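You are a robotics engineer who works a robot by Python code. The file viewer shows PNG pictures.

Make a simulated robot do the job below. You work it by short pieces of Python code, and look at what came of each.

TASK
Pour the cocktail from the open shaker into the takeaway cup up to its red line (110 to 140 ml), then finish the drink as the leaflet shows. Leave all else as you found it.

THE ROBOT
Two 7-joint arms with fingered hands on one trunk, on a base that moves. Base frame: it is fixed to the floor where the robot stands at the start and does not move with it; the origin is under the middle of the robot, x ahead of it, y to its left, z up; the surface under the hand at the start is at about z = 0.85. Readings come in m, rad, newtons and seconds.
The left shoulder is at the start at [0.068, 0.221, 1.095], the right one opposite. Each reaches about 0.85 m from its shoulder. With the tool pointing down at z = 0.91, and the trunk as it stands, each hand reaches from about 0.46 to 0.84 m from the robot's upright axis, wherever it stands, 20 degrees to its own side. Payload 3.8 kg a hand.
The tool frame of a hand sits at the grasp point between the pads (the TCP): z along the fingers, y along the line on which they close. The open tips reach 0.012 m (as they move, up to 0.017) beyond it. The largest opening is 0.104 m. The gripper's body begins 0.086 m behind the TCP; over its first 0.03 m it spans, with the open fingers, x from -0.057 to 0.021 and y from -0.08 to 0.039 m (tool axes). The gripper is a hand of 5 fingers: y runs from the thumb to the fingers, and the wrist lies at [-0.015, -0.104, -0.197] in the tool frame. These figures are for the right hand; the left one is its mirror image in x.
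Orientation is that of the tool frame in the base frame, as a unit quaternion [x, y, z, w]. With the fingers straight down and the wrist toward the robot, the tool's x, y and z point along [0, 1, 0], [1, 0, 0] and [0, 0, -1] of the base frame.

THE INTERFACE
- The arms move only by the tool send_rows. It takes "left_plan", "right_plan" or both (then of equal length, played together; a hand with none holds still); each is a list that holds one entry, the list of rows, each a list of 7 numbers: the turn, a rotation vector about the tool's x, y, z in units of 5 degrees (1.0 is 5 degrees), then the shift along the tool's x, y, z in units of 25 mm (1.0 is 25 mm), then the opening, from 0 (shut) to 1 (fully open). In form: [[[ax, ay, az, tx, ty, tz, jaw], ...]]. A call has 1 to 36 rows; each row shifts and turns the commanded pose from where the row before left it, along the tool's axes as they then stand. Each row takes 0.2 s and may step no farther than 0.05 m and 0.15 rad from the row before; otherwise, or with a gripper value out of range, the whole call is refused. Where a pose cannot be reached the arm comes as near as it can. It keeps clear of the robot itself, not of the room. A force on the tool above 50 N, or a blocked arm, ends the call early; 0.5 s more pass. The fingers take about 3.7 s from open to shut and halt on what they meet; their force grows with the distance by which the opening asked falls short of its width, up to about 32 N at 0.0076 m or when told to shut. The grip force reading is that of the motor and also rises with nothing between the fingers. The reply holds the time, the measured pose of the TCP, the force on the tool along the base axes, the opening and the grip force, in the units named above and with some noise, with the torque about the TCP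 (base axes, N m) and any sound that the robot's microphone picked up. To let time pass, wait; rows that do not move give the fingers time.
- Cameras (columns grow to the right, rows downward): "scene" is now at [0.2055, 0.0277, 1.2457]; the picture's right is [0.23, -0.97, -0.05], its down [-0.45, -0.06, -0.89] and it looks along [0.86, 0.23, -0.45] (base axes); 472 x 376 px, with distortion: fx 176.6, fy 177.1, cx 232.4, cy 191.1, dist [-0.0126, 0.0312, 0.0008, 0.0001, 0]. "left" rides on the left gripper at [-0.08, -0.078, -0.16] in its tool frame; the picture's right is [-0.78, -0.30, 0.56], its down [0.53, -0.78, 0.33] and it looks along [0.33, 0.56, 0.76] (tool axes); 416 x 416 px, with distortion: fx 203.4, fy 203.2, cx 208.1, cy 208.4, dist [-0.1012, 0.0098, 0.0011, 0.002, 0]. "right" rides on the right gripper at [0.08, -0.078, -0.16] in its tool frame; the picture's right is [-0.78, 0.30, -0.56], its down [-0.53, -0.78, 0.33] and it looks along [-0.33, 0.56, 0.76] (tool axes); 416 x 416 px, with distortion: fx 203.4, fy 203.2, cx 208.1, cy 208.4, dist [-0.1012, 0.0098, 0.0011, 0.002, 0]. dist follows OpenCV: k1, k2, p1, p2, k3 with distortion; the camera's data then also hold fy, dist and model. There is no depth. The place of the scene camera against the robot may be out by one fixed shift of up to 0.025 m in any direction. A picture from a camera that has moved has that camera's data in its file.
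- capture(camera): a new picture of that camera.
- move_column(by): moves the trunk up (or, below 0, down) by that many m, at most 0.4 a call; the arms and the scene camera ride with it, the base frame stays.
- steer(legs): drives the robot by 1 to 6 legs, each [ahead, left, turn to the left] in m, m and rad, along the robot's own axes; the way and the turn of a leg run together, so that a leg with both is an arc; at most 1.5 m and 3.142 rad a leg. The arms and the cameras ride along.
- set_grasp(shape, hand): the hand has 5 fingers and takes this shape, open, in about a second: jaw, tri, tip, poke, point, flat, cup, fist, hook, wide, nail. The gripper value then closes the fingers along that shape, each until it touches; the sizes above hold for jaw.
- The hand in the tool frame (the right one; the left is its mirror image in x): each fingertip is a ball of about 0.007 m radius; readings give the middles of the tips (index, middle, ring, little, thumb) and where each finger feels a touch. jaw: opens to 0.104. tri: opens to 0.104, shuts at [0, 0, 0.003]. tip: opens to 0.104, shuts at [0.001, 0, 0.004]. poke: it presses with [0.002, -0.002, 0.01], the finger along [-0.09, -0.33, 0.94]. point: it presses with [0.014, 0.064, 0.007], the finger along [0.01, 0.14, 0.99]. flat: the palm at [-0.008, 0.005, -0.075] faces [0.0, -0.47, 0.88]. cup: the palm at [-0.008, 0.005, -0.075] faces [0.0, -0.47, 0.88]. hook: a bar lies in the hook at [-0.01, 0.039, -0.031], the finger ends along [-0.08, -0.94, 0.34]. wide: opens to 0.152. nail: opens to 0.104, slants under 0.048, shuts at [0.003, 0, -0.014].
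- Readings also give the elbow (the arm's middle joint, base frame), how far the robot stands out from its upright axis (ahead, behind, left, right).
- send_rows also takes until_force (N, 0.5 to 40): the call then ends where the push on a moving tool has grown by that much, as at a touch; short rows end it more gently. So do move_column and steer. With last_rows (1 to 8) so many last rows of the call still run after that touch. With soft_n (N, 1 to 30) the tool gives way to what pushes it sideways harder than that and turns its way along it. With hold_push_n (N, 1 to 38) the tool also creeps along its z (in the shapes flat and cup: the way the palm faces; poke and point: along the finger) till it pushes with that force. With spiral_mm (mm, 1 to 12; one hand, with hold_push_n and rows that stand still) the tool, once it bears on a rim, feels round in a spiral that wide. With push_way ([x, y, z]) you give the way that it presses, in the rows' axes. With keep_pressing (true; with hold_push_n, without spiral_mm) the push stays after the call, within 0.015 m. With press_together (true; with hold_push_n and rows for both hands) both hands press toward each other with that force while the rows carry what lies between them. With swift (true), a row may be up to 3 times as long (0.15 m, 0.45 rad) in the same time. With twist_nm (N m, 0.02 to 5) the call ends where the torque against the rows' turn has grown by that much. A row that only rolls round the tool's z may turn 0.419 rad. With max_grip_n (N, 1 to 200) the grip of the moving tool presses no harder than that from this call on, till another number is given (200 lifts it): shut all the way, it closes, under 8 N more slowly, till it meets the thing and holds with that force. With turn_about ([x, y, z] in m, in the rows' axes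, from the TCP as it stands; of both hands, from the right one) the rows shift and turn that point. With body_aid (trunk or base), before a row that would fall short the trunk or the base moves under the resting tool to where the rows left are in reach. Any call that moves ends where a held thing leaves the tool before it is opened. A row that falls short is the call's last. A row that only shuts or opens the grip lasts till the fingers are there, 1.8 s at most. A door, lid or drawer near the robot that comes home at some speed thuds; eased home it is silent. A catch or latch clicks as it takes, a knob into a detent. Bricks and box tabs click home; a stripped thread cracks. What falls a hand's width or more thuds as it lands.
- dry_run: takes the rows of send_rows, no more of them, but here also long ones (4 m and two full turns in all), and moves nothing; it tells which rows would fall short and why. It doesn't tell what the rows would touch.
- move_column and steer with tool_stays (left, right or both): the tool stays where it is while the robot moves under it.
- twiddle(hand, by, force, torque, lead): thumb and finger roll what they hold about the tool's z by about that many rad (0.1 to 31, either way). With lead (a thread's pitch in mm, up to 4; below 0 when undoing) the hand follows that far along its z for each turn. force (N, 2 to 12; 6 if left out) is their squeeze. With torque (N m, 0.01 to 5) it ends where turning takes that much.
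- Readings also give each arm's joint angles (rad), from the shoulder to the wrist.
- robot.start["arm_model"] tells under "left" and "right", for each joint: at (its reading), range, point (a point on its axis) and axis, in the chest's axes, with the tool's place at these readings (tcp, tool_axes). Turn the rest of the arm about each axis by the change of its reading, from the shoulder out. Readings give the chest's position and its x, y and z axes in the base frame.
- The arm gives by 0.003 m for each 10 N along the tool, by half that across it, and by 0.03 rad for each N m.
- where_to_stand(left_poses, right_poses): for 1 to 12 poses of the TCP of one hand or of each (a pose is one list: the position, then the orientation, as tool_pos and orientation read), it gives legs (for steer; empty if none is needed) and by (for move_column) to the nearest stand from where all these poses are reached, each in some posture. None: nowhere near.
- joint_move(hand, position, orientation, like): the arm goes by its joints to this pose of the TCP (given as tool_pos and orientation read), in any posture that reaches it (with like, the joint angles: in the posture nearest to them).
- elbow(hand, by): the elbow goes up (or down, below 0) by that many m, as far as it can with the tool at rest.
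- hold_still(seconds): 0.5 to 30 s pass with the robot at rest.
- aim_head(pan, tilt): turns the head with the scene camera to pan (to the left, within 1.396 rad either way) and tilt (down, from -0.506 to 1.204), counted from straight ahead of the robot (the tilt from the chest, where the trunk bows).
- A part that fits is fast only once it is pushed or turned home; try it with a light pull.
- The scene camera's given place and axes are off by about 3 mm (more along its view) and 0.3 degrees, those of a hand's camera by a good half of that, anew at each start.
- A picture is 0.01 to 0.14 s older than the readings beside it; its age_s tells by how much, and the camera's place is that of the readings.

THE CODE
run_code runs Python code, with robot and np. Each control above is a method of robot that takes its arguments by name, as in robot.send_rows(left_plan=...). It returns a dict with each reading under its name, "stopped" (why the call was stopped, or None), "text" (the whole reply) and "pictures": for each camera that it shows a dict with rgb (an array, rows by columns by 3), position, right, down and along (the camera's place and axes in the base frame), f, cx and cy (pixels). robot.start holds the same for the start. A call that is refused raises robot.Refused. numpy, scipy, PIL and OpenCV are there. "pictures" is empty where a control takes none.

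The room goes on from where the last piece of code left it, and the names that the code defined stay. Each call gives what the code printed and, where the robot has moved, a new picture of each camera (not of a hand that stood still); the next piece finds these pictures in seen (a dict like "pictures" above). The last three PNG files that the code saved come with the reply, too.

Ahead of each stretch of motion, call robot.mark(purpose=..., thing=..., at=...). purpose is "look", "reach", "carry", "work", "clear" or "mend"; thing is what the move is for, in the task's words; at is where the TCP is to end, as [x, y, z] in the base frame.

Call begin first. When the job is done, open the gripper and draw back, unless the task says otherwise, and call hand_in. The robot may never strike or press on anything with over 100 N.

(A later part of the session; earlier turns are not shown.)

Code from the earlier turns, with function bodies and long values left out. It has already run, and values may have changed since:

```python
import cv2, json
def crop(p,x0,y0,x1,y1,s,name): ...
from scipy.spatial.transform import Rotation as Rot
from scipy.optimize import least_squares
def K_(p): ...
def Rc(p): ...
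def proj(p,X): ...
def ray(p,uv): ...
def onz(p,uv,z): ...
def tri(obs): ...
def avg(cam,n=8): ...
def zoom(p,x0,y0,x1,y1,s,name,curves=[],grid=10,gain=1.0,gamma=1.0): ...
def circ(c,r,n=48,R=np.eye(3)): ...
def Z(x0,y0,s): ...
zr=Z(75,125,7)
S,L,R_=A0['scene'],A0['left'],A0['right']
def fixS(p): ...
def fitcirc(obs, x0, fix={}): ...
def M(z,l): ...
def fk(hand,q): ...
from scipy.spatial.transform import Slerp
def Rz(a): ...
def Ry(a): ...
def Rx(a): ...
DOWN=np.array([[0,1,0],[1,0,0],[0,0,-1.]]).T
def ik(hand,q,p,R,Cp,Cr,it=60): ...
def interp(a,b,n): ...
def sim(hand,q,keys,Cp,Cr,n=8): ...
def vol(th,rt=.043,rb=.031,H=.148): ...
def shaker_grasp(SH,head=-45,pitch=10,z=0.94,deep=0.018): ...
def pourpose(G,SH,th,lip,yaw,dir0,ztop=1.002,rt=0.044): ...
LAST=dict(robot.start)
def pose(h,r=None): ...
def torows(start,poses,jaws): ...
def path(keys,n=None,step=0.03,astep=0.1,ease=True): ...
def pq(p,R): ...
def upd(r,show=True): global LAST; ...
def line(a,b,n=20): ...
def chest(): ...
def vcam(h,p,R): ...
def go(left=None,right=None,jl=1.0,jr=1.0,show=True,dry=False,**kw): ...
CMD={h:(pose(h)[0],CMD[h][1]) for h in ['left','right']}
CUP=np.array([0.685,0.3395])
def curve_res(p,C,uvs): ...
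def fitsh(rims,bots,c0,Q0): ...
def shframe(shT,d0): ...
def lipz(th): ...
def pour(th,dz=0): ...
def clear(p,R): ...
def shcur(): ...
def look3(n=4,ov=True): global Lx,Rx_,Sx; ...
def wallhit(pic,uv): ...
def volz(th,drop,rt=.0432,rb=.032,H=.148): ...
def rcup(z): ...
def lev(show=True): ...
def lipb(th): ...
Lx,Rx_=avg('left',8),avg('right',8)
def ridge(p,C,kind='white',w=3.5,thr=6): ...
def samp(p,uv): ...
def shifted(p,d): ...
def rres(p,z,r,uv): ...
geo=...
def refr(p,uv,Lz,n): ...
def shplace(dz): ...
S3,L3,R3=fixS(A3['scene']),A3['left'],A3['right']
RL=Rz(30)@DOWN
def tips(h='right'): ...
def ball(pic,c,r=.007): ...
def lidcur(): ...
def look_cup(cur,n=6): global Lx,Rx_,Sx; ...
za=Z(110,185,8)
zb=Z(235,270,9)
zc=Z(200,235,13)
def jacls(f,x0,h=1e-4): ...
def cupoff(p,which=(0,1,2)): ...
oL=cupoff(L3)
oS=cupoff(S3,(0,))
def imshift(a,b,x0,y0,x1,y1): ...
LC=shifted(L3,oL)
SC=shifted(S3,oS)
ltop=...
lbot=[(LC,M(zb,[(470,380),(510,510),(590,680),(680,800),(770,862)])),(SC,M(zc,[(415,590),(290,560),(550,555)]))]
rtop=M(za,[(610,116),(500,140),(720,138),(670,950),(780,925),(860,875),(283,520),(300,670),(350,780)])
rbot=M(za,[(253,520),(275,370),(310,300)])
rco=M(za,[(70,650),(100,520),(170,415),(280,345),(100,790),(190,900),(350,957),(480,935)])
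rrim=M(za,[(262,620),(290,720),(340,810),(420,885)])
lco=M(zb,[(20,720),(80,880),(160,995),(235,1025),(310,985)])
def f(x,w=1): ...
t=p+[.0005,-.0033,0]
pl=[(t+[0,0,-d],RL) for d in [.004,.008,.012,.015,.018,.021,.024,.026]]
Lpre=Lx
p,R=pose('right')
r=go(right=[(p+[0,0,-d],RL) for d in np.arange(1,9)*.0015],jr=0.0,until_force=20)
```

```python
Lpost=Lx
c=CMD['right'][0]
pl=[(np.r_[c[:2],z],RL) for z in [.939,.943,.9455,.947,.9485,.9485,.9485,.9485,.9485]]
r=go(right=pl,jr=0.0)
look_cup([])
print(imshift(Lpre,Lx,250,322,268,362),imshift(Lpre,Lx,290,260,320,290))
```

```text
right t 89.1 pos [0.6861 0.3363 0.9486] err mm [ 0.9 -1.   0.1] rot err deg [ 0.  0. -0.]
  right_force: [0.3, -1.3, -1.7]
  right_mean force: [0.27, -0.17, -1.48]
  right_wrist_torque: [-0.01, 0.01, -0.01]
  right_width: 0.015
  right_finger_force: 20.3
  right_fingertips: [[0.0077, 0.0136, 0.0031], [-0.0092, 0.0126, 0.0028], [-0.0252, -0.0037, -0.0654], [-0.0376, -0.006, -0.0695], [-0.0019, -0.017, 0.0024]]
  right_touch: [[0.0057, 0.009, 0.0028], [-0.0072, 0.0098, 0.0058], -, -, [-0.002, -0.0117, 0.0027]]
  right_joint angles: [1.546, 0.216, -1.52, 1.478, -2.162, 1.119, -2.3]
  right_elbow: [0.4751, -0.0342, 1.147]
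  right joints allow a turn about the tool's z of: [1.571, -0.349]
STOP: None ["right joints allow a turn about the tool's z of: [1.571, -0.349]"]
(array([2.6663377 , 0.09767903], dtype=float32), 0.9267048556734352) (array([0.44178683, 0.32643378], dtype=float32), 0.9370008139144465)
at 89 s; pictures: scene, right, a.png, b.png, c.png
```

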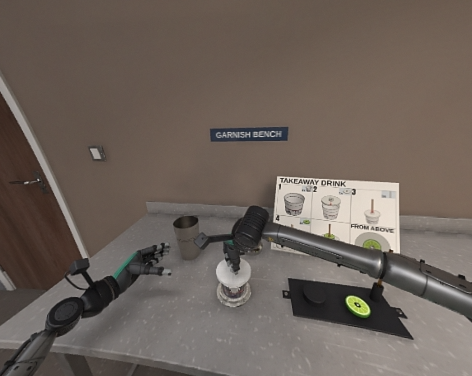

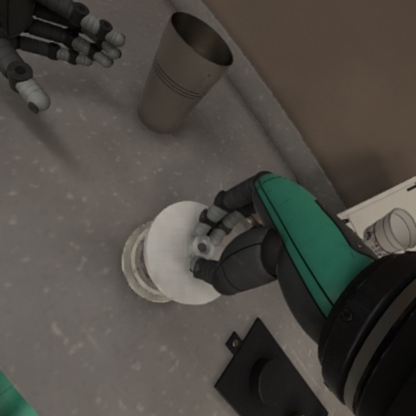

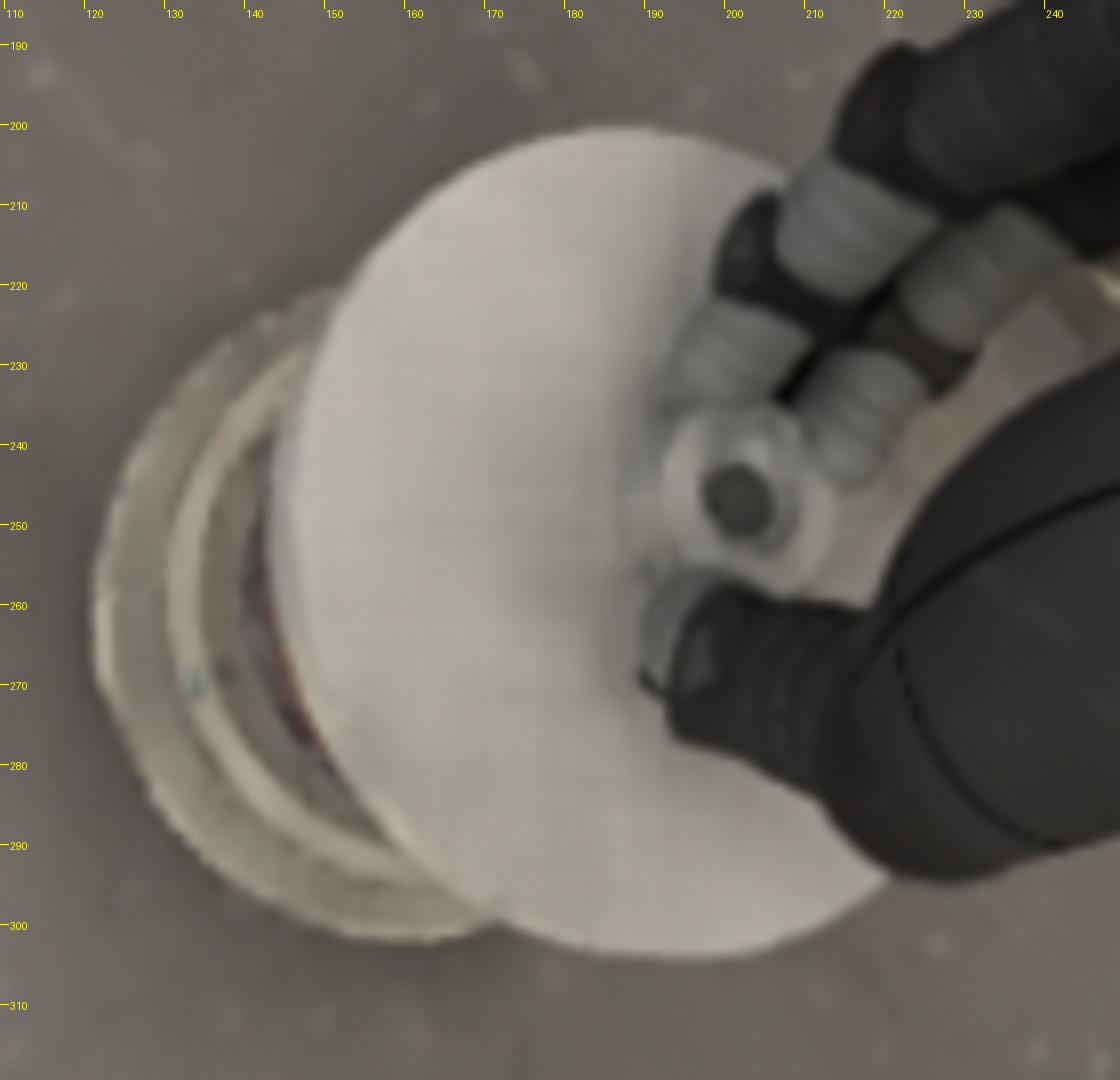

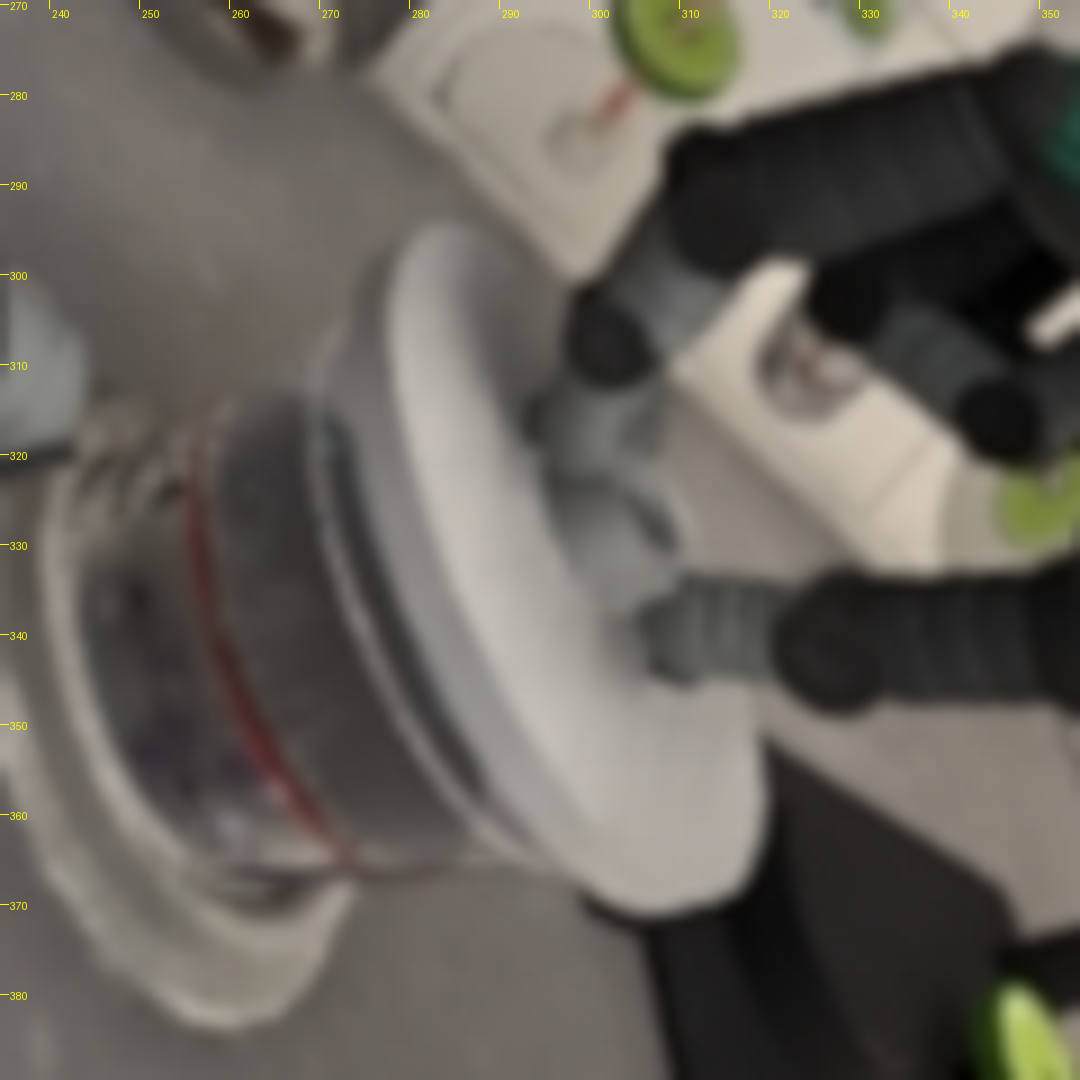

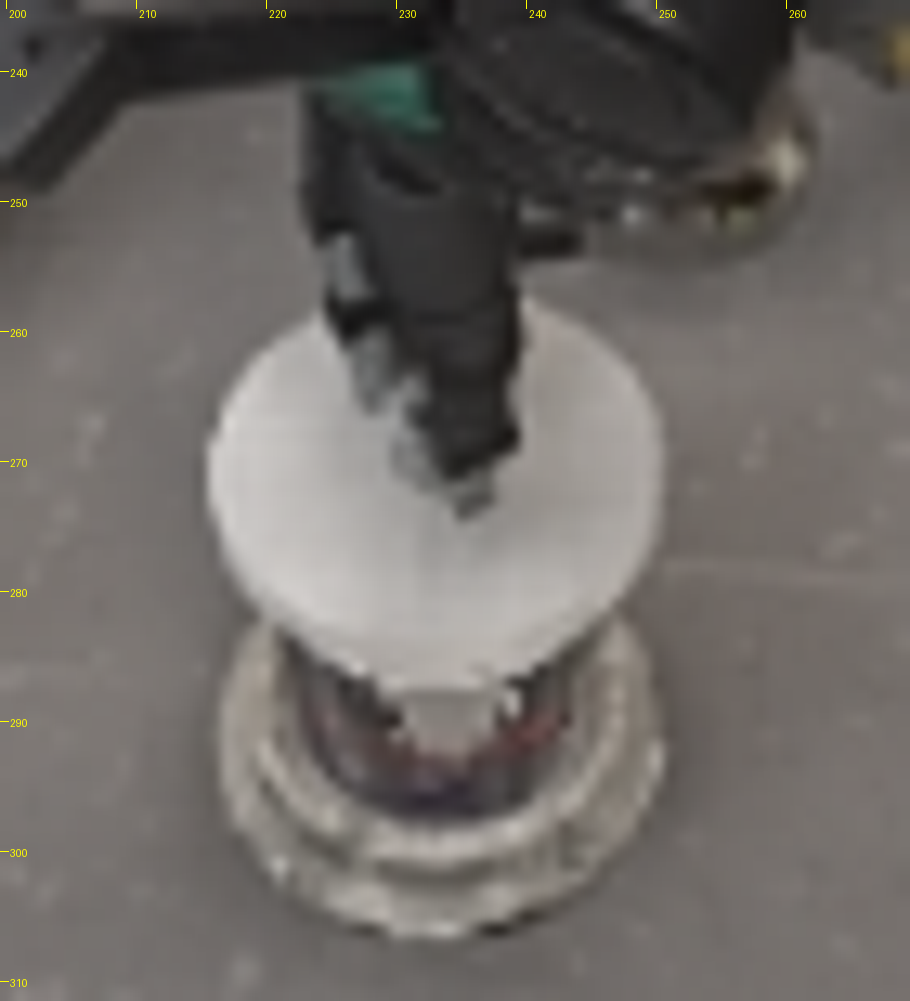

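```python
robot.mark(purpose='clear',thing='lid',at=[0.686,0.337,0.975])
c=CMD['right'][0]
go(right=[(np.r_[c[:2],z],RL) for z in [.9465,.9448]],jr=0.0)
go(right=[CMD['right']],jr=0.42)
look_cup([])
SIDE_R=np.array([[0,0,1.],[0,-1,0],[1,0,0]]).T
s_top=np.array([0.7413,-0.0565,1.031]); s_low=np.array([0.7472,-0.0602,0.906])
sdir=(s_top-s_low)/np.linalg.norm(s_top-s_low)
def align(a,b):
    v=np.cross(a,b); return Rot.from_rotvec(v/np.linalg.norm(v)*np.arccos(np.clip(a@b,-1,1))).as_matrix()
RS=align(np.array([0,0,1.]),sdir)@Rz(35)@SIDE_R
gs=s_top-0.028*sdir-0.003*RS[:,2]
HS=[((.008,.029,.004),.008),((-.009,.029,.004),.008),((0,-.029,.003),.008),((.008,.045,-.025),.01),((-.009,.045,-.025),.01),((-.028,.035,-.035),.012),((-.045,.03,-.045),.012),((-.03,.0,-.05),.012),((-.02,.02,-.08),.035),((0,-.045,-.06),.018),((-.015,-.03,-.11),.045),((-.015,-.071,-.153),.045),((.08,-.078,-.16),.025)]
def hclear(pl,pts): return [round(min(np.linalg.norm(pts-(p+R@np.array(c)),axis=1).min()-r for c,r in HS),3) for p,R in pl]
p=CMD['right'][0]
mid=Slerp([0,1],Rot.from_matrix([RL,RS]))
keys=[CMD['right'],(p+[0,0,.03],RL),(np.array([.675,.15,1.025]),mid(.55).as_matrix()),(np.array([.68,-.02,1.02]),mid(.95).as_matrix()),(gs-0.045*RS[:,2],RS)]
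pl=path(keys,n=24); print(np.array(hclear(pl,line(s_low,s_top))))
sim('right',LAST['right_joint angles'],keys[1:]+[(gs,RS),(gs+[0,0,.1],RS),(np.r_[CUP,1.11],Rz(65)@SIDE_R),(np.r_[CUP,1.0],Rz(65)@SIDE_R),([.697,.002,.88],Rz(15)@DOWN)],*chest())
go(right=pl,jr=.42,dry=True)
```

```text
right t 89.7 pos [0.6853 0.336  0.9453] err mm [ 0.1 -1.3  0.5] rot err deg [ 0.  0. -0.]
  right_force: [-0.2, -0.9, 1.0]
  right_wrist_torque: [0.0, 0.04, -0.01]
  right_width: 0.015
  right_finger_force: 20.8
  right_fingertips: [[0.0076, 0.0131, 0.0029], [-0.0092, 0.0126, 0.0028], [-0.0252, -0.0037, -0.0654], [-0.0376, -0.006, -0.0695], [-0.0019, -0.017, 0.0024]]
  right_touch: [[0.006, 0.0094, 0.0028], [-0.0079, 0.0093, 0.0052], -, -, [-0.0024, -0.0122, 0.0035]]
  right_joint angles: [1.543, 0.215, -1.524, 1.473, -2.168, 1.112, -2.3]
  right_elbow: [0.4735, -0.0309, 1.1434]
  right joints allow a turn about the tool's z of: [1.571, -0.349]
STOP: None ["right joints allow a turn about the tool's z of: [1.571, -0.349]"]
right t 91.4 pos [0.6859 0.3354 0.9445] err mm [ 0.7 -1.9 -0.3] rot err deg [-0.1  0.1 -0. ]
  right_force: [-0.2, -0.1, 0.7]
  right_mean force: [0.2, 0.05, 1.03]
  right_wrist_torque: [0.0, 0.02, 0.0]
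  right_width: 0.0444
  right_finger_force: 0.2
  right_fingertips: [[0.0085, 0.0292, 0.003], [-0.0093, 0.0294, 0.0036], [-0.0246, -0.0057, -0.0561], [-0.037, -0.0081, -0.0625], [0.0, -0.0312, 0.0036]]
  right_touch: [-, -, -, -, [0.0051, -0.0334, 0.0122]]
  right_joint angles: [1.541, 0.215, -1.524, 1.473, -2.168, 1.112, -2.3]
  right_elbow: [0.4735, -0.0309, 1.1434]
  right joints allow a turn about the tool's z of: [1.571, -0.349]
STOP: None ["right joints allow a turn about the tool's z of: [1.571, -0.349]"]
[0.327 0.329 0.324 0.315 0.303 0.287 0.267 0.245 0.222 0.194 0.166 0.14
 0.119 0.101 0.087 0.078 0.066 0.051 0.043 0.039 0.031 0.028 0.034 0.045]
[0.685 0.337 0.975] [ 1.58  0.21 -1.49  1.48 -2.13  1.16 -2.32] err 0.0000 elb [ 0.47 -0.03  1.16] wr [0.602 0.272 1.172]
[0.675 0.15  1.025] [ 0.44  0.74 -0.5   2.24 -2.86  0.85 -1.71] err 0.0002 elb [ 0.28 -0.18  0.98] wr [0.497 0.035 1.097]
[ 0.68 -0.02  1.02] [-0.12  0.19  0.13  2.2  -2.86  0.39 -1.73] err 0.0000 elb [ 0.15 -0.06  0.9 ] wr [ 0.461 -0.062  1.003]
[ 0.703 -0.085  1.002] [-0.08  0.32  0.19  2.02 -2.84  0.25 -1.53] err 0.0002 elb [ 0.16 -0.1   0.91] wr [ 0.483 -0.113  0.977]
[ 0.74  -0.059  1.003] [ 0.06  0.21  0.14  1.93 -2.85  0.29 -1.65] err 0.0002 elb [ 0.2  -0.06  0.9 ] wr [ 0.52  -0.087  0.978]
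[ 0.74  -0.059  1.103] [ 0.21  0.2   0.18  2.1  -2.86  0.61 -1.65] err 0.0000 elb [ 0.24 -0.06  0.9 ] wr [ 0.52  -0.087  1.078]
[0.685 0.34  1.11 ] [ 0.16 -0.4  -0.38  1.99 -2.86  0.69 -2.04] err 0.0451 elb [0.23 0.13 0.92] wr [0.507 0.192 1.079]
[0.685 0.34  1.   ] [ 0.05 -0.37 -0.36  1.81 -2.83  0.39 -2.22] err 0.0000 elb [0.2  0.12 0.91] wr [0.507 0.205 0.985]
[0.697 0.002 0.88 ] [ 0.53  0.6  -0.34  1.81 -2.51  1.33 -2.96] err 0.0001 elb [ 0.31 -0.16  0.97] wr [ 0.6   -0.04   1.077]
every row is in reach
right fingertips at the last pose, as now bent (base frame): [[0.724, -0.107, 1.012], [0.725, -0.108, 0.994], [0.657, -0.114, 0.975], [0.651, -0.116, 0.963], [0.689, -0.059, 1.0]]
at 91 s; pictures: scene, right, a.png, b.png, c.png
```

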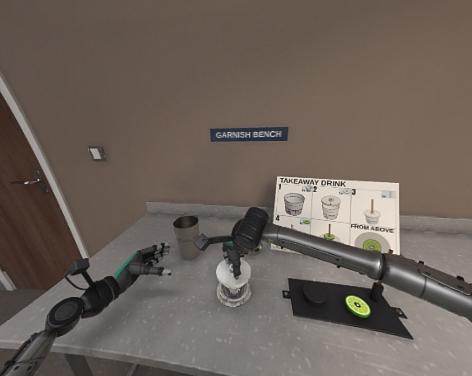

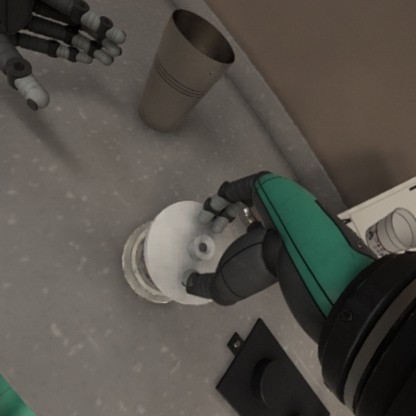

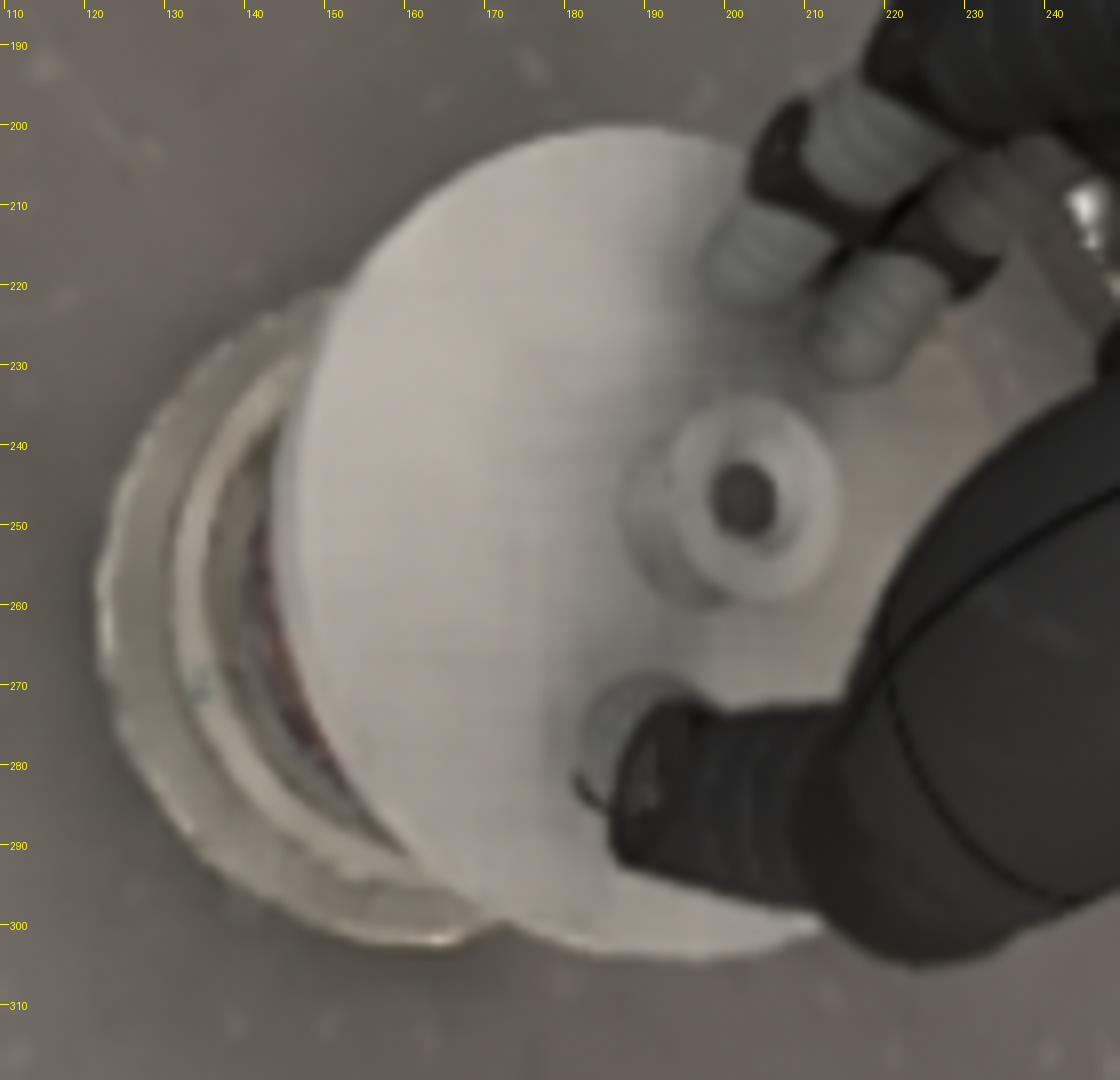

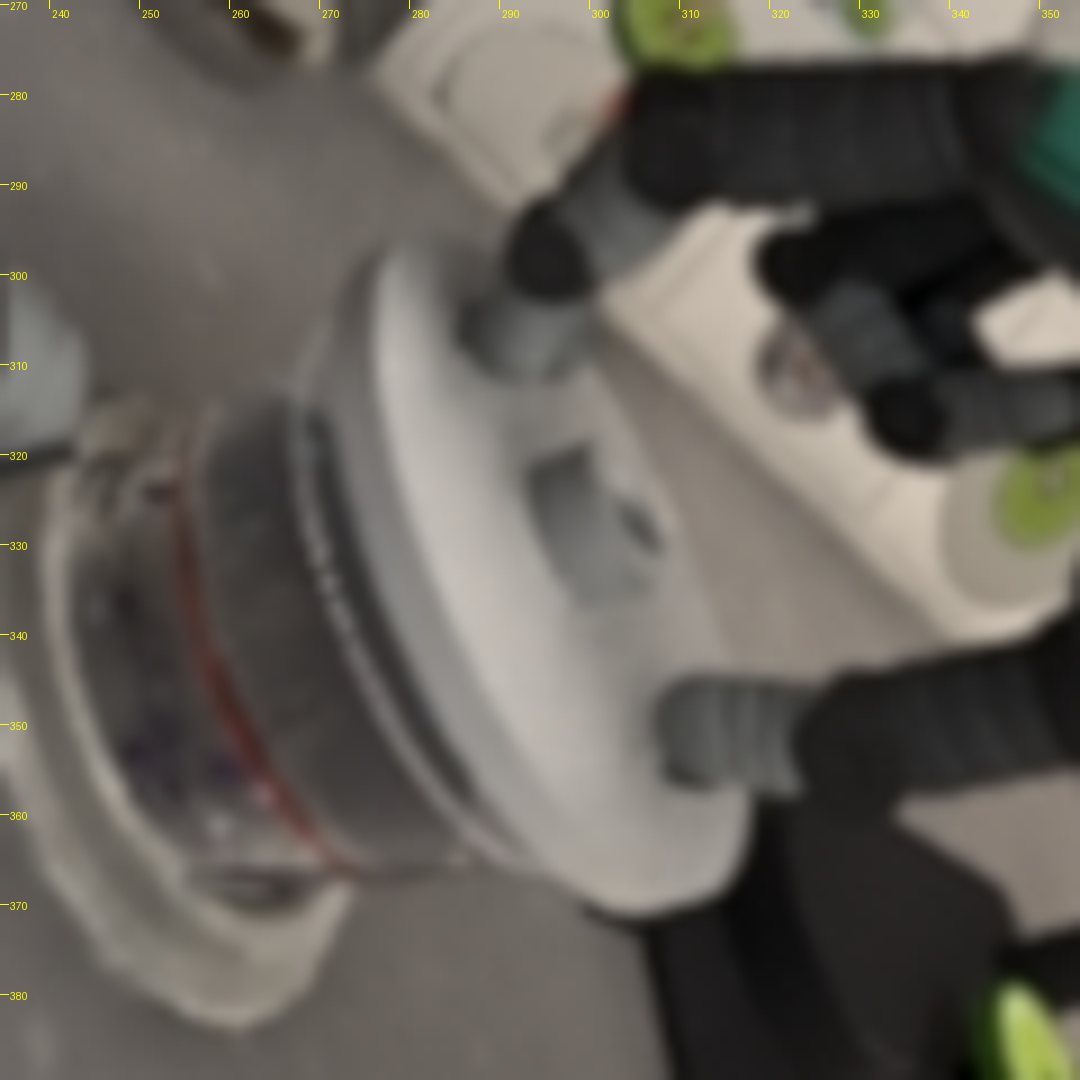

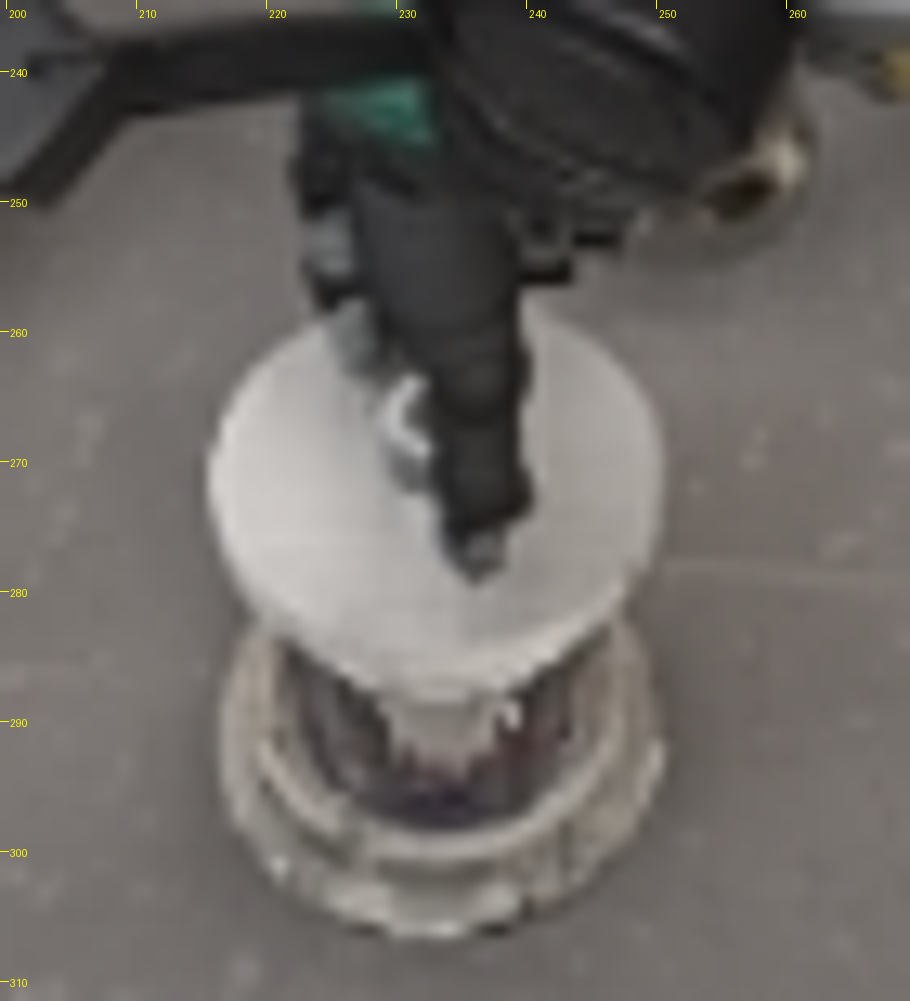

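```python
HOLE=np.array([0.686,0.3358,0.946]); Llid,Rlid,Slid=Lx,Rx_,Sx
for ps,pc in [(50,80),(60,90),(70,100)]:
    print('---',ps,pc)
    RS=align(np.array([0,0,1.]),sdir)@Rz(ps)@Ry(8)@SIDE_R; gs=s_top-0.028*sdir-0.003*RS[:,2]
    mid=Slerp([0,1],Rot.from_matrix([RL,RS])); RC_=Rz(pc)@Ry(8)@SIDE_R
    keys=[CMD['right'],(p+[0,0,.03],RL),(np.array([.675,.15,1.025]),mid(.5).as_matrix()),(np.array([.68,-.03,1.02]),mid(.9).as_matrix()),(gs-0.04*RS[:,2],RS),(gs,RS),(gs+[0,0,.1],RS),(np.r_[CUP,1.11],RC_),(np.r_[CUP,1.0],RC_),([.69,.15,.98],Slerp([0,1],Rot.from_matrix([RC_,Rz(15)@DOWN]))(.5).as_matrix()),([.697,.002,.9],Rz(15)@DOWN)]
    sim('right',LAST['right_joint angles'],keys[1:],*chest())
    go(right=sum([interp(a,b,3) for a,b in zip(keys[:-1],keys[1:])],[]),jr=.42,dry=True)
```

```text
--- 50 80
[0.685 0.337 0.975] [ 1.58  0.21 -1.49  1.48 -2.13  1.16 -2.32] err 0.0000 elb [ 0.47 -0.03  1.16] wr [0.602 0.272 1.172]
[0.675 0.15  1.025] [ 1.21  1.09 -1.23  2.15 -2.51  0.69 -1.55] err 0.0000 elb [ 0.33 -0.24  1.12] wr [0.528 0.021 1.133]
[ 0.68 -0.03  1.02] [-0.16  1.08  0.04  2.13 -2.86  0.24 -1.07] err 0.0000 elb [ 0.18 -0.26  1.04] wr [ 0.482 -0.131  1.043]
[ 0.715 -0.09   1.009] [-0.07  1.01  0.    1.92 -2.86  0.12 -0.99] err 0.0001 elb [ 0.19 -0.25  1.02] wr [ 0.508 -0.174  1.014]
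[ 0.741 -0.06   1.003] [ 0.11  0.91 -0.14  1.87 -2.86  0.19 -1.07] err 0.0002 elb [ 0.22 -0.23  1.  ] wr [ 0.533 -0.143  1.009]
[ 0.741 -0.06   1.103] [ 0.26  1.2  -0.19  2.   -2.83  0.33 -0.79] err 0.0000 elb [ 0.23 -0.27  1.08] wr [ 0.533 -0.143  1.109]
[0.685 0.34  1.11 ] [ 0.9   0.44 -0.91  1.93 -2.83  0.65 -1.07] err 0.0000 elb [ 0.39 -0.1   1.  ] wr [0.548 0.163 1.123]
[0.685 0.34  1.   ] [ 0.56  0.32 -0.79  1.8  -2.86  0.43 -1.38] err 0.0001 elb [ 0.33 -0.07  0.94] wr [0.548 0.163 1.013]
[0.69 0.15 0.98] [ 1.49  1.03 -1.56  1.93 -2.03  0.5  -1.86] err 0.0000 elb [ 0.36 -0.23  1.15] wr [0.581 0.004 1.11 ]
[0.697 0.002 0.9  ] [ 1.61  1.07 -1.74  1.83 -2.07  0.82 -2.44] err 0.0000 elb [ 0.35 -0.24  1.17] wr [ 0.6   -0.04   1.097]
every row is in reach
right fingertips at the last pose, as now bent (base frame): [[0.724, 0.017, 0.896], [0.728, 0.0, 0.896], [0.699, -0.025, 0.956], [0.7, -0.037, 0.962], [0.668, -0.007, 0.897]]
--- 60 90
[0.685 0.337 0.975] [ 1.58  0.21 -1.49  1.48 -2.13  1.16 -2.32] err 0.0000 elb [ 0.47 -0.03  1.16] wr [0.602 0.272 1.172]
[0.675 0.15  1.025] [ 1.24  1.09 -1.23  2.1  -2.29  0.62 -1.75] err 0.0000 elb [ 0.33 -0.24  1.13] wr [0.543 0.009 1.138]
[ 0.68 -0.03  1.02] [-0.09  1.32 -0.09  2.02 -2.86  0.   -0.9 ] err 0.0000 elb [ 0.2  -0.28  1.1 ] wr [ 0.501 -0.161  1.047]
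[ 0.721 -0.094  1.009] [ 0.12  1.25 -0.27  1.76 -2.86 -0.15 -0.8 ] err 0.0002 elb [ 0.21 -0.27  1.08] wr [ 0.531 -0.212  1.016]
[ 0.741 -0.06   1.003] [ 0.31  1.16 -0.44  1.75 -2.86 -0.07 -0.85] err 0.0001 elb [ 0.24 -0.26  1.06] wr [ 0.552 -0.178  1.011]
[ 0.741 -0.06   1.103] [ 0.68  1.4  -0.7   1.88 -2.85  0.02 -0.59] err 0.0000 elb [ 0.24 -0.28  1.14] wr [ 0.551 -0.178  1.111]
[0.685 0.34  1.11 ] [ 1.37  0.64 -1.4   1.83 -2.8   0.3  -0.65] err 0.0000 elb [ 0.43 -0.15  1.11] wr [0.58  0.142 1.123]
[0.685 0.34  1.   ] [ 0.97  0.55 -1.21  1.7  -2.86  0.18 -0.94] err 0.0000 elb [ 0.39 -0.13  1.02] wr [0.581 0.142 1.013]
[0.69 0.15 0.98] [ 2.28  0.73 -2.56  1.86 -2.77 -0.02 -0.69] err 0.0000 elb [ 0.39 -0.18  1.29] wr [ 0.598 -0.004  1.114]
[0.697 0.002 0.9  ] [ 2.25  0.82 -2.57  1.83 -1.93  0.46 -2.16] err 0.0001 elb [ 0.38 -0.2   1.28] wr [ 0.6   -0.04   1.097]
every row is in reach
right fingertips at the last pose, as now bent (base frame): [[0.724, 0.017, 0.896], [0.729, -0.001, 0.896], [0.699, -0.025, 0.956], [0.7, -0.038, 0.962], [0.668, -0.008, 0.897]]
--- 70 100
[0.685 0.337 0.975] [ 1.58  0.21 -1.49  1.48 -2.13  1.16 -2.32] err 0.0000 elb [ 0.47 -0.03  1.16] wr [0.602 0.272 1.172]
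[0.675 0.15  1.025] [ 1.27  1.08 -1.23  2.03 -2.04  0.6  -1.99] err 0.0000 elb [ 0.34 -0.24  1.13] wr [ 5.600e-01 -1.000e-03  1.143e+00]
[ 0.68 -0.03  1.02] [ 0.03  1.21 -0.09  1.9  -0.83  0.31 -3.  ] err 0.0001 elb [ 0.21 -0.27  1.07] wr [ 0.524 -0.188  1.05 ]
[ 0.728 -0.097  1.01 ] [ 0.21  0.94 -0.05  1.57 -0.91  0.55 -3.  ] err 0.0002 elb [ 0.23 -0.23  1.01] wr [ 0.562 -0.247  1.019]
[ 0.742 -0.06   1.003] [ 0.3   0.95 -0.2   1.6  -0.91  0.44 -2.99] err 0.0000 elb [ 0.25 -0.23  1.02] wr [ 0.575 -0.21   1.013]
[ 0.742 -0.06   1.103] [ 0.57  1.27 -0.47  1.72 -0.7   0.31 -2.85] err 0.0000 elb [ 0.25 -0.27  1.11] wr [ 0.575 -0.21   1.113]
[0.685 0.34  1.11 ] [ 1.5   0.63 -1.53  1.7  -1.4   0.07 -1.97] err 0.0000 elb [ 0.43 -0.15  1.14] wr [0.616 0.127 1.123]
[0.685 0.34  1.   ] [ 0.98  0.52 -1.15  1.57 -1.25  0.22 -2.58] err 0.0000 elb [ 0.4  -0.12  1.02] wr [0.616 0.127 1.013]
[0.69 0.15 0.98] [ 1.38  0.98 -1.4   1.78 -1.56  0.61 -2.42] err 0.0000 elb [ 0.37 -0.22  1.13] wr [ 0.616 -0.011  1.117]
[0.697 0.002 0.9  ] [ 1.47  1.08 -1.57  1.83 -2.09  0.88 -2.48] err 0.0000 elb [ 0.35 -0.24  1.15] wr [ 0.6   -0.04   1.097]
every row is in reach
right fingertips at the last pose, as now bent (base frame): [[0.724, 0.017, 0.896], [0.729, -0.001, 0.896], [0.699, -0.025, 0.956], [0.7, -0.037, 0.962], [0.668, -0.008, 0.897]]
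at 91 s; pictures: scene
```

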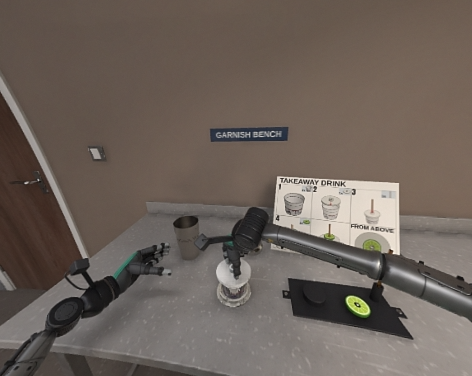

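```python
for ps,pc,pt in [(42,72,20),(48,78,20)]:
    print('---',ps,pc)
    RS=align(np.array([0,0,1.]),sdir)@Rz(ps)@Ry(pt)@SIDE_R; gs=s_top-0.026*sdir-0.003*RS[:,2]
    mid=Slerp([0,1],Rot.from_matrix([RL,RS])); RC_=Rz(pc)@Ry(pt)@SIDE_R
    keys=[CMD['right'],(p+[0,0,.03],RL),(np.array([.68,.15,1.03]),mid(.45).as_matrix()),(np.array([.675,-.035,1.03]),mid(.9).as_matrix()),(gs-0.04*RS[:,2],RS),(gs,RS),(gs+[0,0,.1],RS),(np.r_[CUP,1.11],RC_),(np.r_[CUP,1.0],RC_),([.69,.15,.98],Slerp([0,1],Rot.from_matrix([RC_,Rz(15)@DOWN]))(.5).as_matrix()),([.697,.002,.9],Rz(15)@DOWN)]
    sim('right',LAST['right_joint angles'],keys[1:],*chest())
    pl=path(keys[:5],n=24); print(np.array(hclear(pl,line(s_low,s_top))))
    v=vcam('right',np.r_[CUP,1.11],RC_); print(proj(v,[np.r_[CUP,.963],HOLE]).round(),v['position'])
```

```text
--- 42 72
[0.685 0.337 0.975] [ 1.58  0.21 -1.49  1.48 -2.13  1.16 -2.32] err 0.0000 elb [ 0.47 -0.03  1.16] wr [0.602 0.272 1.172]
[0.68 0.15 1.03] [ 1.35  1.01 -1.29  2.14 -2.45  0.91 -1.62] err 0.0000 elb [ 0.36 -0.23  1.13] wr [0.531 0.046 1.161]
[ 0.675 -0.035  1.03 ] [-0.13  1.11  0.07  2.27 -2.86  0.62 -1.09] err 0.0001 elb [ 0.18 -0.26  1.05] wr [ 0.469 -0.101  1.088]
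[ 0.712 -0.084  1.019] [-0.04  0.97  0.05  2.1  -2.86  0.56 -1.1 ] err 0.0000 elb [ 0.19 -0.24  1.02] wr [ 0.498 -0.132  1.064]
[ 0.74  -0.059  1.006] [ 0.13  0.76 -0.05  2.01 -2.86  0.62 -1.31] err 0.0002 elb [ 0.22 -0.2   0.97] wr [ 0.527 -0.108  1.051]
[ 0.74  -0.059  1.106] [ 0.34  1.01 -0.11  2.1  -2.7   0.79 -1.15] err 0.0000 elb [ 0.25 -0.24  1.04] wr [ 0.527 -0.108  1.151]
[0.685 0.34  1.11 ] [ 1.1   0.44 -1.06  1.98 -2.86  0.99 -0.95] err 0.0002 elb [ 0.42 -0.1   1.05] wr [0.527 0.191 1.163]
[0.685 0.34  1.   ] [ 0.23 -0.27 -0.39  1.9  -2.86  0.86 -2.09] err 0.0510 elb [0.25 0.09 0.91] wr [0.526 0.189 1.055]
[0.69 0.15 0.98] [ 0.65  0.62 -0.51  1.98 -2.39  1.14 -2.19] err 0.0000 elb [ 0.33 -0.16  0.99] wr [0.569 0.028 1.123]
[0.697 0.002 0.9  ] [ 0.74  0.86 -0.64  1.83 -2.32  1.21 -2.76] err 0.0000 elb [ 0.32 -0.21  1.03] wr [ 0.6   -0.04   1.097]
[0.327 0.33  0.327 0.319 0.306 0.287 0.264 0.237 0.21  0.177 0.148 0.123
 0.102 0.083 0.068 0.059 0.047 0.038 0.039 0.035 0.03  0.026 0.029 0.037]
[[261. 299.]
 [268. 301.]] [0.57234596 0.24561359 1.24006164]
--- 48 78
[0.685 0.337 0.975] [ 1.58  0.21 -1.49  1.48 -2.13  1.16 -2.32] err 0.0000 elb [ 0.47 -0.03  1.16] wr [0.602 0.272 1.172]
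[0.68 0.15 1.03] [ 1.35  1.02 -1.28  2.12 -2.37  0.87 -1.7 ] err 0.0000 elb [ 0.36 -0.23  1.14] wr [0.539 0.04  1.164]
[ 0.675 -0.035  1.03 ] [-0.22  1.33  0.11  2.22 -2.86  0.44 -0.92] err 0.0001 elb [ 0.19 -0.28  1.11] wr [ 0.477 -0.12   1.09 ]
[ 0.715 -0.087  1.019] [-0.04  1.23 -0.04  2.03 -2.86  0.36 -0.88] err 0.0002 elb [ 0.2  -0.27  1.08] wr [ 0.507 -0.157  1.065]
[ 0.741 -0.059  1.006] [ 0.21  1.09 -0.26  1.96 -2.86  0.43 -1.  ] err 0.0001 elb [ 0.23 -0.25  1.04] wr [ 0.533 -0.13   1.052]
[ 0.741 -0.059  1.106] [ 0.58  1.36 -0.49  2.05 -2.64  0.52 -0.88] err 0.0000 elb [ 0.24 -0.28  1.13] wr [ 0.533 -0.13   1.152]
[0.685 0.34  1.11 ] [ 1.02  0.42 -0.94  1.94 -2.73  0.9  -1.18] err 0.0000 elb [ 0.41 -0.1   1.03] wr [0.543 0.175 1.163]
[0.685 0.34  1.   ] [ 0.55  0.22 -0.7   1.86 -2.86  0.75 -1.59] err 0.0002 elb [ 0.33 -0.04  0.93] wr [0.543 0.175 1.053]
[0.69 0.15 0.98] [ 0.88  0.84 -0.8   1.95 -2.21  0.95 -2.09] err 0.0000 elb [ 0.35 -0.2   1.05] wr [0.578 0.022 1.125]
[0.697 0.002 0.9  ] [ 0.96  0.99 -0.95  1.83 -2.22  1.08 -2.64] err 0.0000 elb [ 0.33 -0.23  1.08] wr [ 0.6   -0.04   1.097]
[0.326 0.33  0.327 0.319 0.305 0.286 0.262 0.235 0.206 0.175 0.145 0.119
 0.097 0.078 0.063 0.054 0.043 0.034 0.035 0.033 0.027 0.023 0.028 0.037]
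[[261. 299.]
 [268. 302.]] [0.58277689 0.23435236 1.24006164]
at 91 s; pictures: none, as the robot has not moved
```

```python
ps,pc,pt=50,82,20
p=pose('right')[0]; CMD['right']=(p,RL)
RS=align(np.array([0,0,1.]),sdir)@Rz(ps)@Ry(pt)@SIDE_R; gs=s_top-0.026*sdir-0.003*RS[:,2]
mid=Slerp([0,1],Rot.from_matrix([RL,RS]))
keys=[CMD['right'],(p+[0,0,.03],RL),(np.array([.68,.15,1.03]),mid(.45).as_matrix()),(np.array([.677,-.037,1.03]),mid(.9).as_matrix()),(gs-0.03*RS[:,2],RS)]
pl=path(keys,n=25); print(min(hclear(pl,line(s_low,s_top))))
robot.mark(purpose='reach',thing='straw',at=list(map(float,gs)))
if go(right=pl,jr=.36,dry=True): go(right=pl,jr=[.42]*8+[.34]*17)
Sx,Lx,Rx_=fixS(avg('scene',6)),avg('left',6),avg('right',6)
cur=[line(s_low,s_top)]
zoom(Rx_,150,170,310,350,6,'a.png',cur); zoom(Sx,340,220,440,310,10,'b.png',cur); zoom(Lx,330,330,416,416,10,'c.png',cur)
```

```text
0.017
every row is in reach
right fingertips at the last pose, as now bent (base frame): [[0.749, -0.093, 1.025], [0.746, -0.099, 1.008], [0.679, -0.123, 1.011], [0.672, -0.13, 1.002], [0.701, -0.058, 1.014]]
right t 97.6 pos [ 0.7243 -0.0806  1.0148] err mm [ 2.2  0.1 -1.3] rot err deg [ 0.1 -0.1 -0.1]
  right_force: [-0.2, -1.6, 0.9]
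  right_wrist_torque: [-0.02, 0.01, 0.02]
  right_width: 0.0332
  right_finger_force: 0.0
  right_fingertips: [[0.0086, 0.0244, 0.0048], [-0.0089, 0.0248, 0.0043], [-0.0256, -0.0066, -0.0552], [-0.0367, -0.0082, -0.0623], [-0.0004, -0.0246, 0.0033]]
  right_joint angles: [0.042, 1.126, -0.063, 1.988, -2.641, 0.368, -1.192]
  right_elbow: [0.2069, -0.2616, 1.0506]
  right joints allow a turn about the tool's z of: [6.283, -2.618]
STOP: None ["right joints allow a turn about the tool's z of: [6.283, -2.618]"]
at 98 s; pictures: scene, right, a.png, b.png, c.png
```

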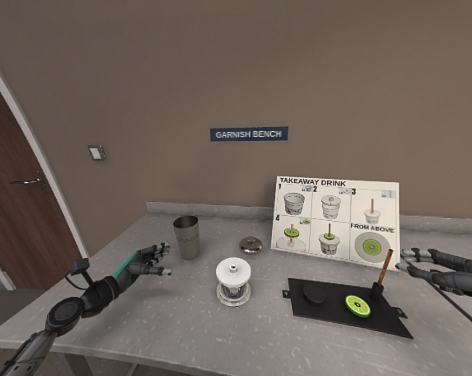

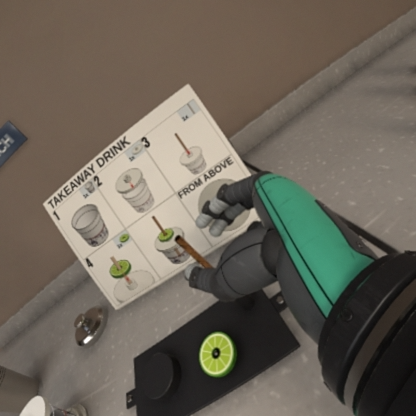

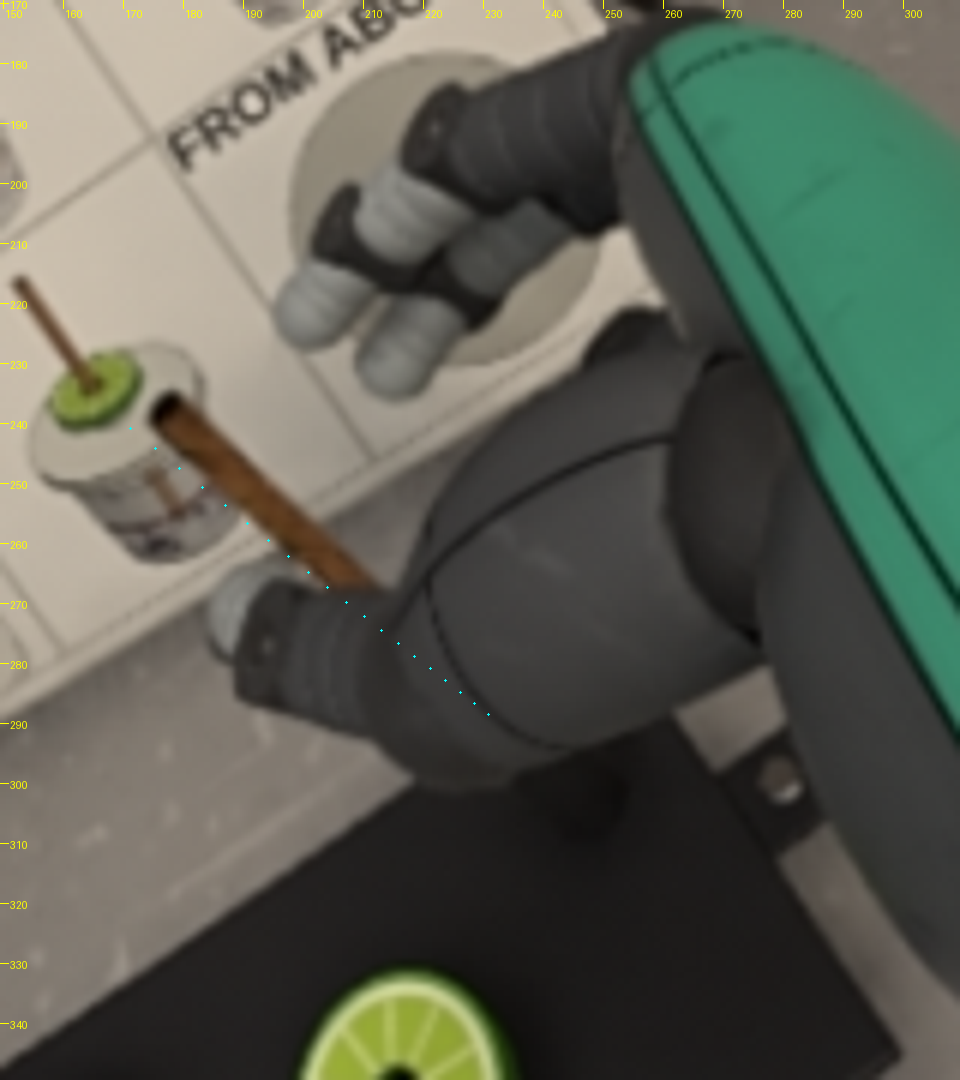

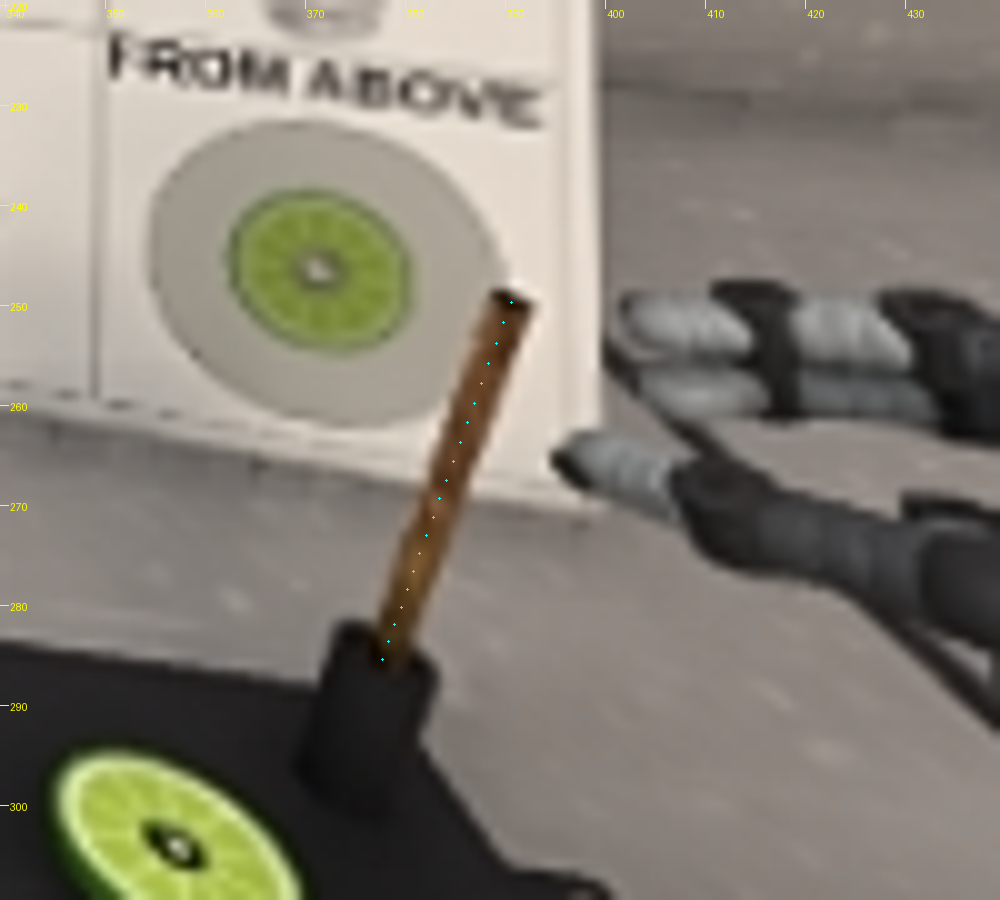

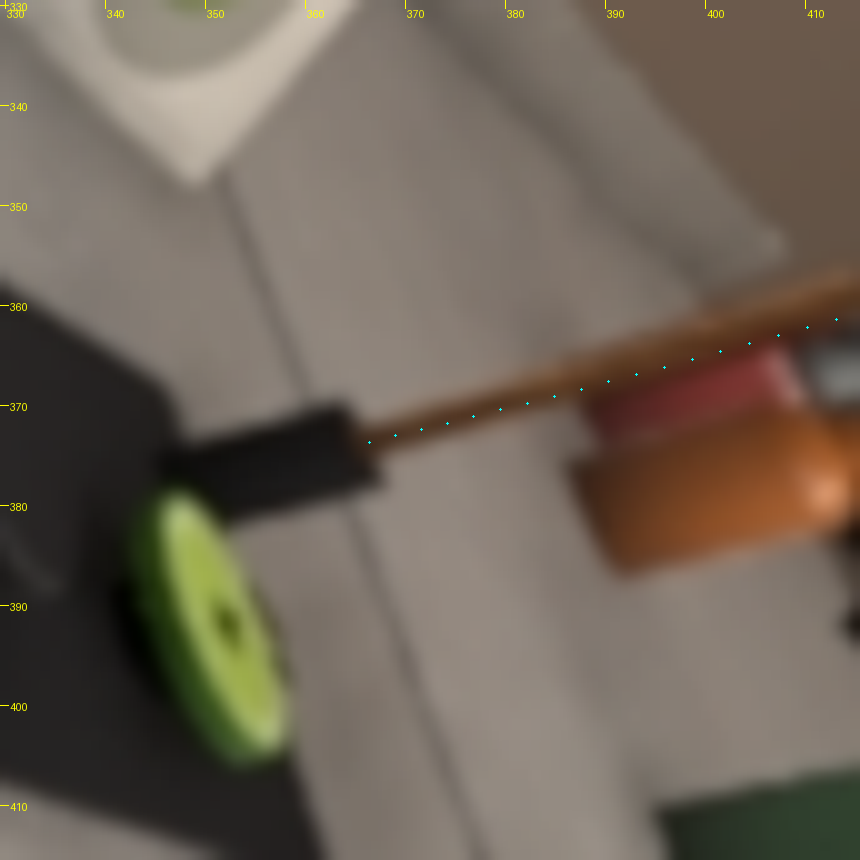

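```python
za=Z(150,170,6); zb=Z(340,220,10); zc=Z(330,330,10)
T=tips()[[0,1,4]]
print('scene tips',(proj(Sx,T)-np.array(M(zb,[(645,318),(660,392),(583,457)]))).round(1)); print('right tips',(proj(Rx_,T)-np.array(M(za,[(309,312),(392,365),(250,612)]))).round(1))
print(tri([(Sx,zb(510,300)),(Rx_,za(166,410))])); print(tri([(R_,zr(1192,262)),(Rx_,za(166,410))])); print(tri([(Sx,zb(510,300)),(R_,zr(1192,262)),(Rx_,za(166,410))]))
def lineres(p,a,b,uvs):
    n=np.cross(a-p['position'],b-p['position']); n/=np.linalg.norm(n); return list(ray(p,np.array(uvs))@n*200)
def f(x):
    a=np.r_[x[:2],1.02]; b=np.r_[x[2:],.91]
    return lineres(Sx,a,b,M(zb,[(510,300),(450,480),(393,655)]))+lineres(Rx_,a,b,M(za,[(166,410),(260,497),(345,574)]))+lineres(shifted(Lx,oL),a,b,M(zc,[(380,437),(560,381),(800,305)]))+lineres(R_,a,b,M(zr,[(1192,262),(935,450)]))
r=least_squares(f,[.745,-.06,.747,-.06],x_scale=1e-3); print(r.x,r.fun.round(1)); xs=r.x
```

```text
scene tips [[1.4 1.8]
 [1.7 1. ]
 [2.8 1.5]]
right tips [[0.8 1.7]
 [0.4 0.9]
 [2.4 0.4]]
(array([ 0.74809163, -0.06079407,  1.02597512]), [array([0. , 0.3]), array([-0.4, -0.6])])
(array([ 0.74931744, -0.06022521,  1.024454  ]), [array([-0. ,  0.1]), array([-0.1, -0.1])])
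(array([ 0.74847497, -0.06046724,  1.02555098]), [array([-0.3,  0.3]), array([0.4, 0.1]), array([-0.4, -0.4])])
[ 0.74856845 -0.06052463  0.74802568 -0.06134943] [-0.1 -0.2 -0.3  0.  -0.  -0.2 -0.1 -0.1 -0.2  0.3  0.5]
at 98 s; pictures: none, as the robot has not moved
```

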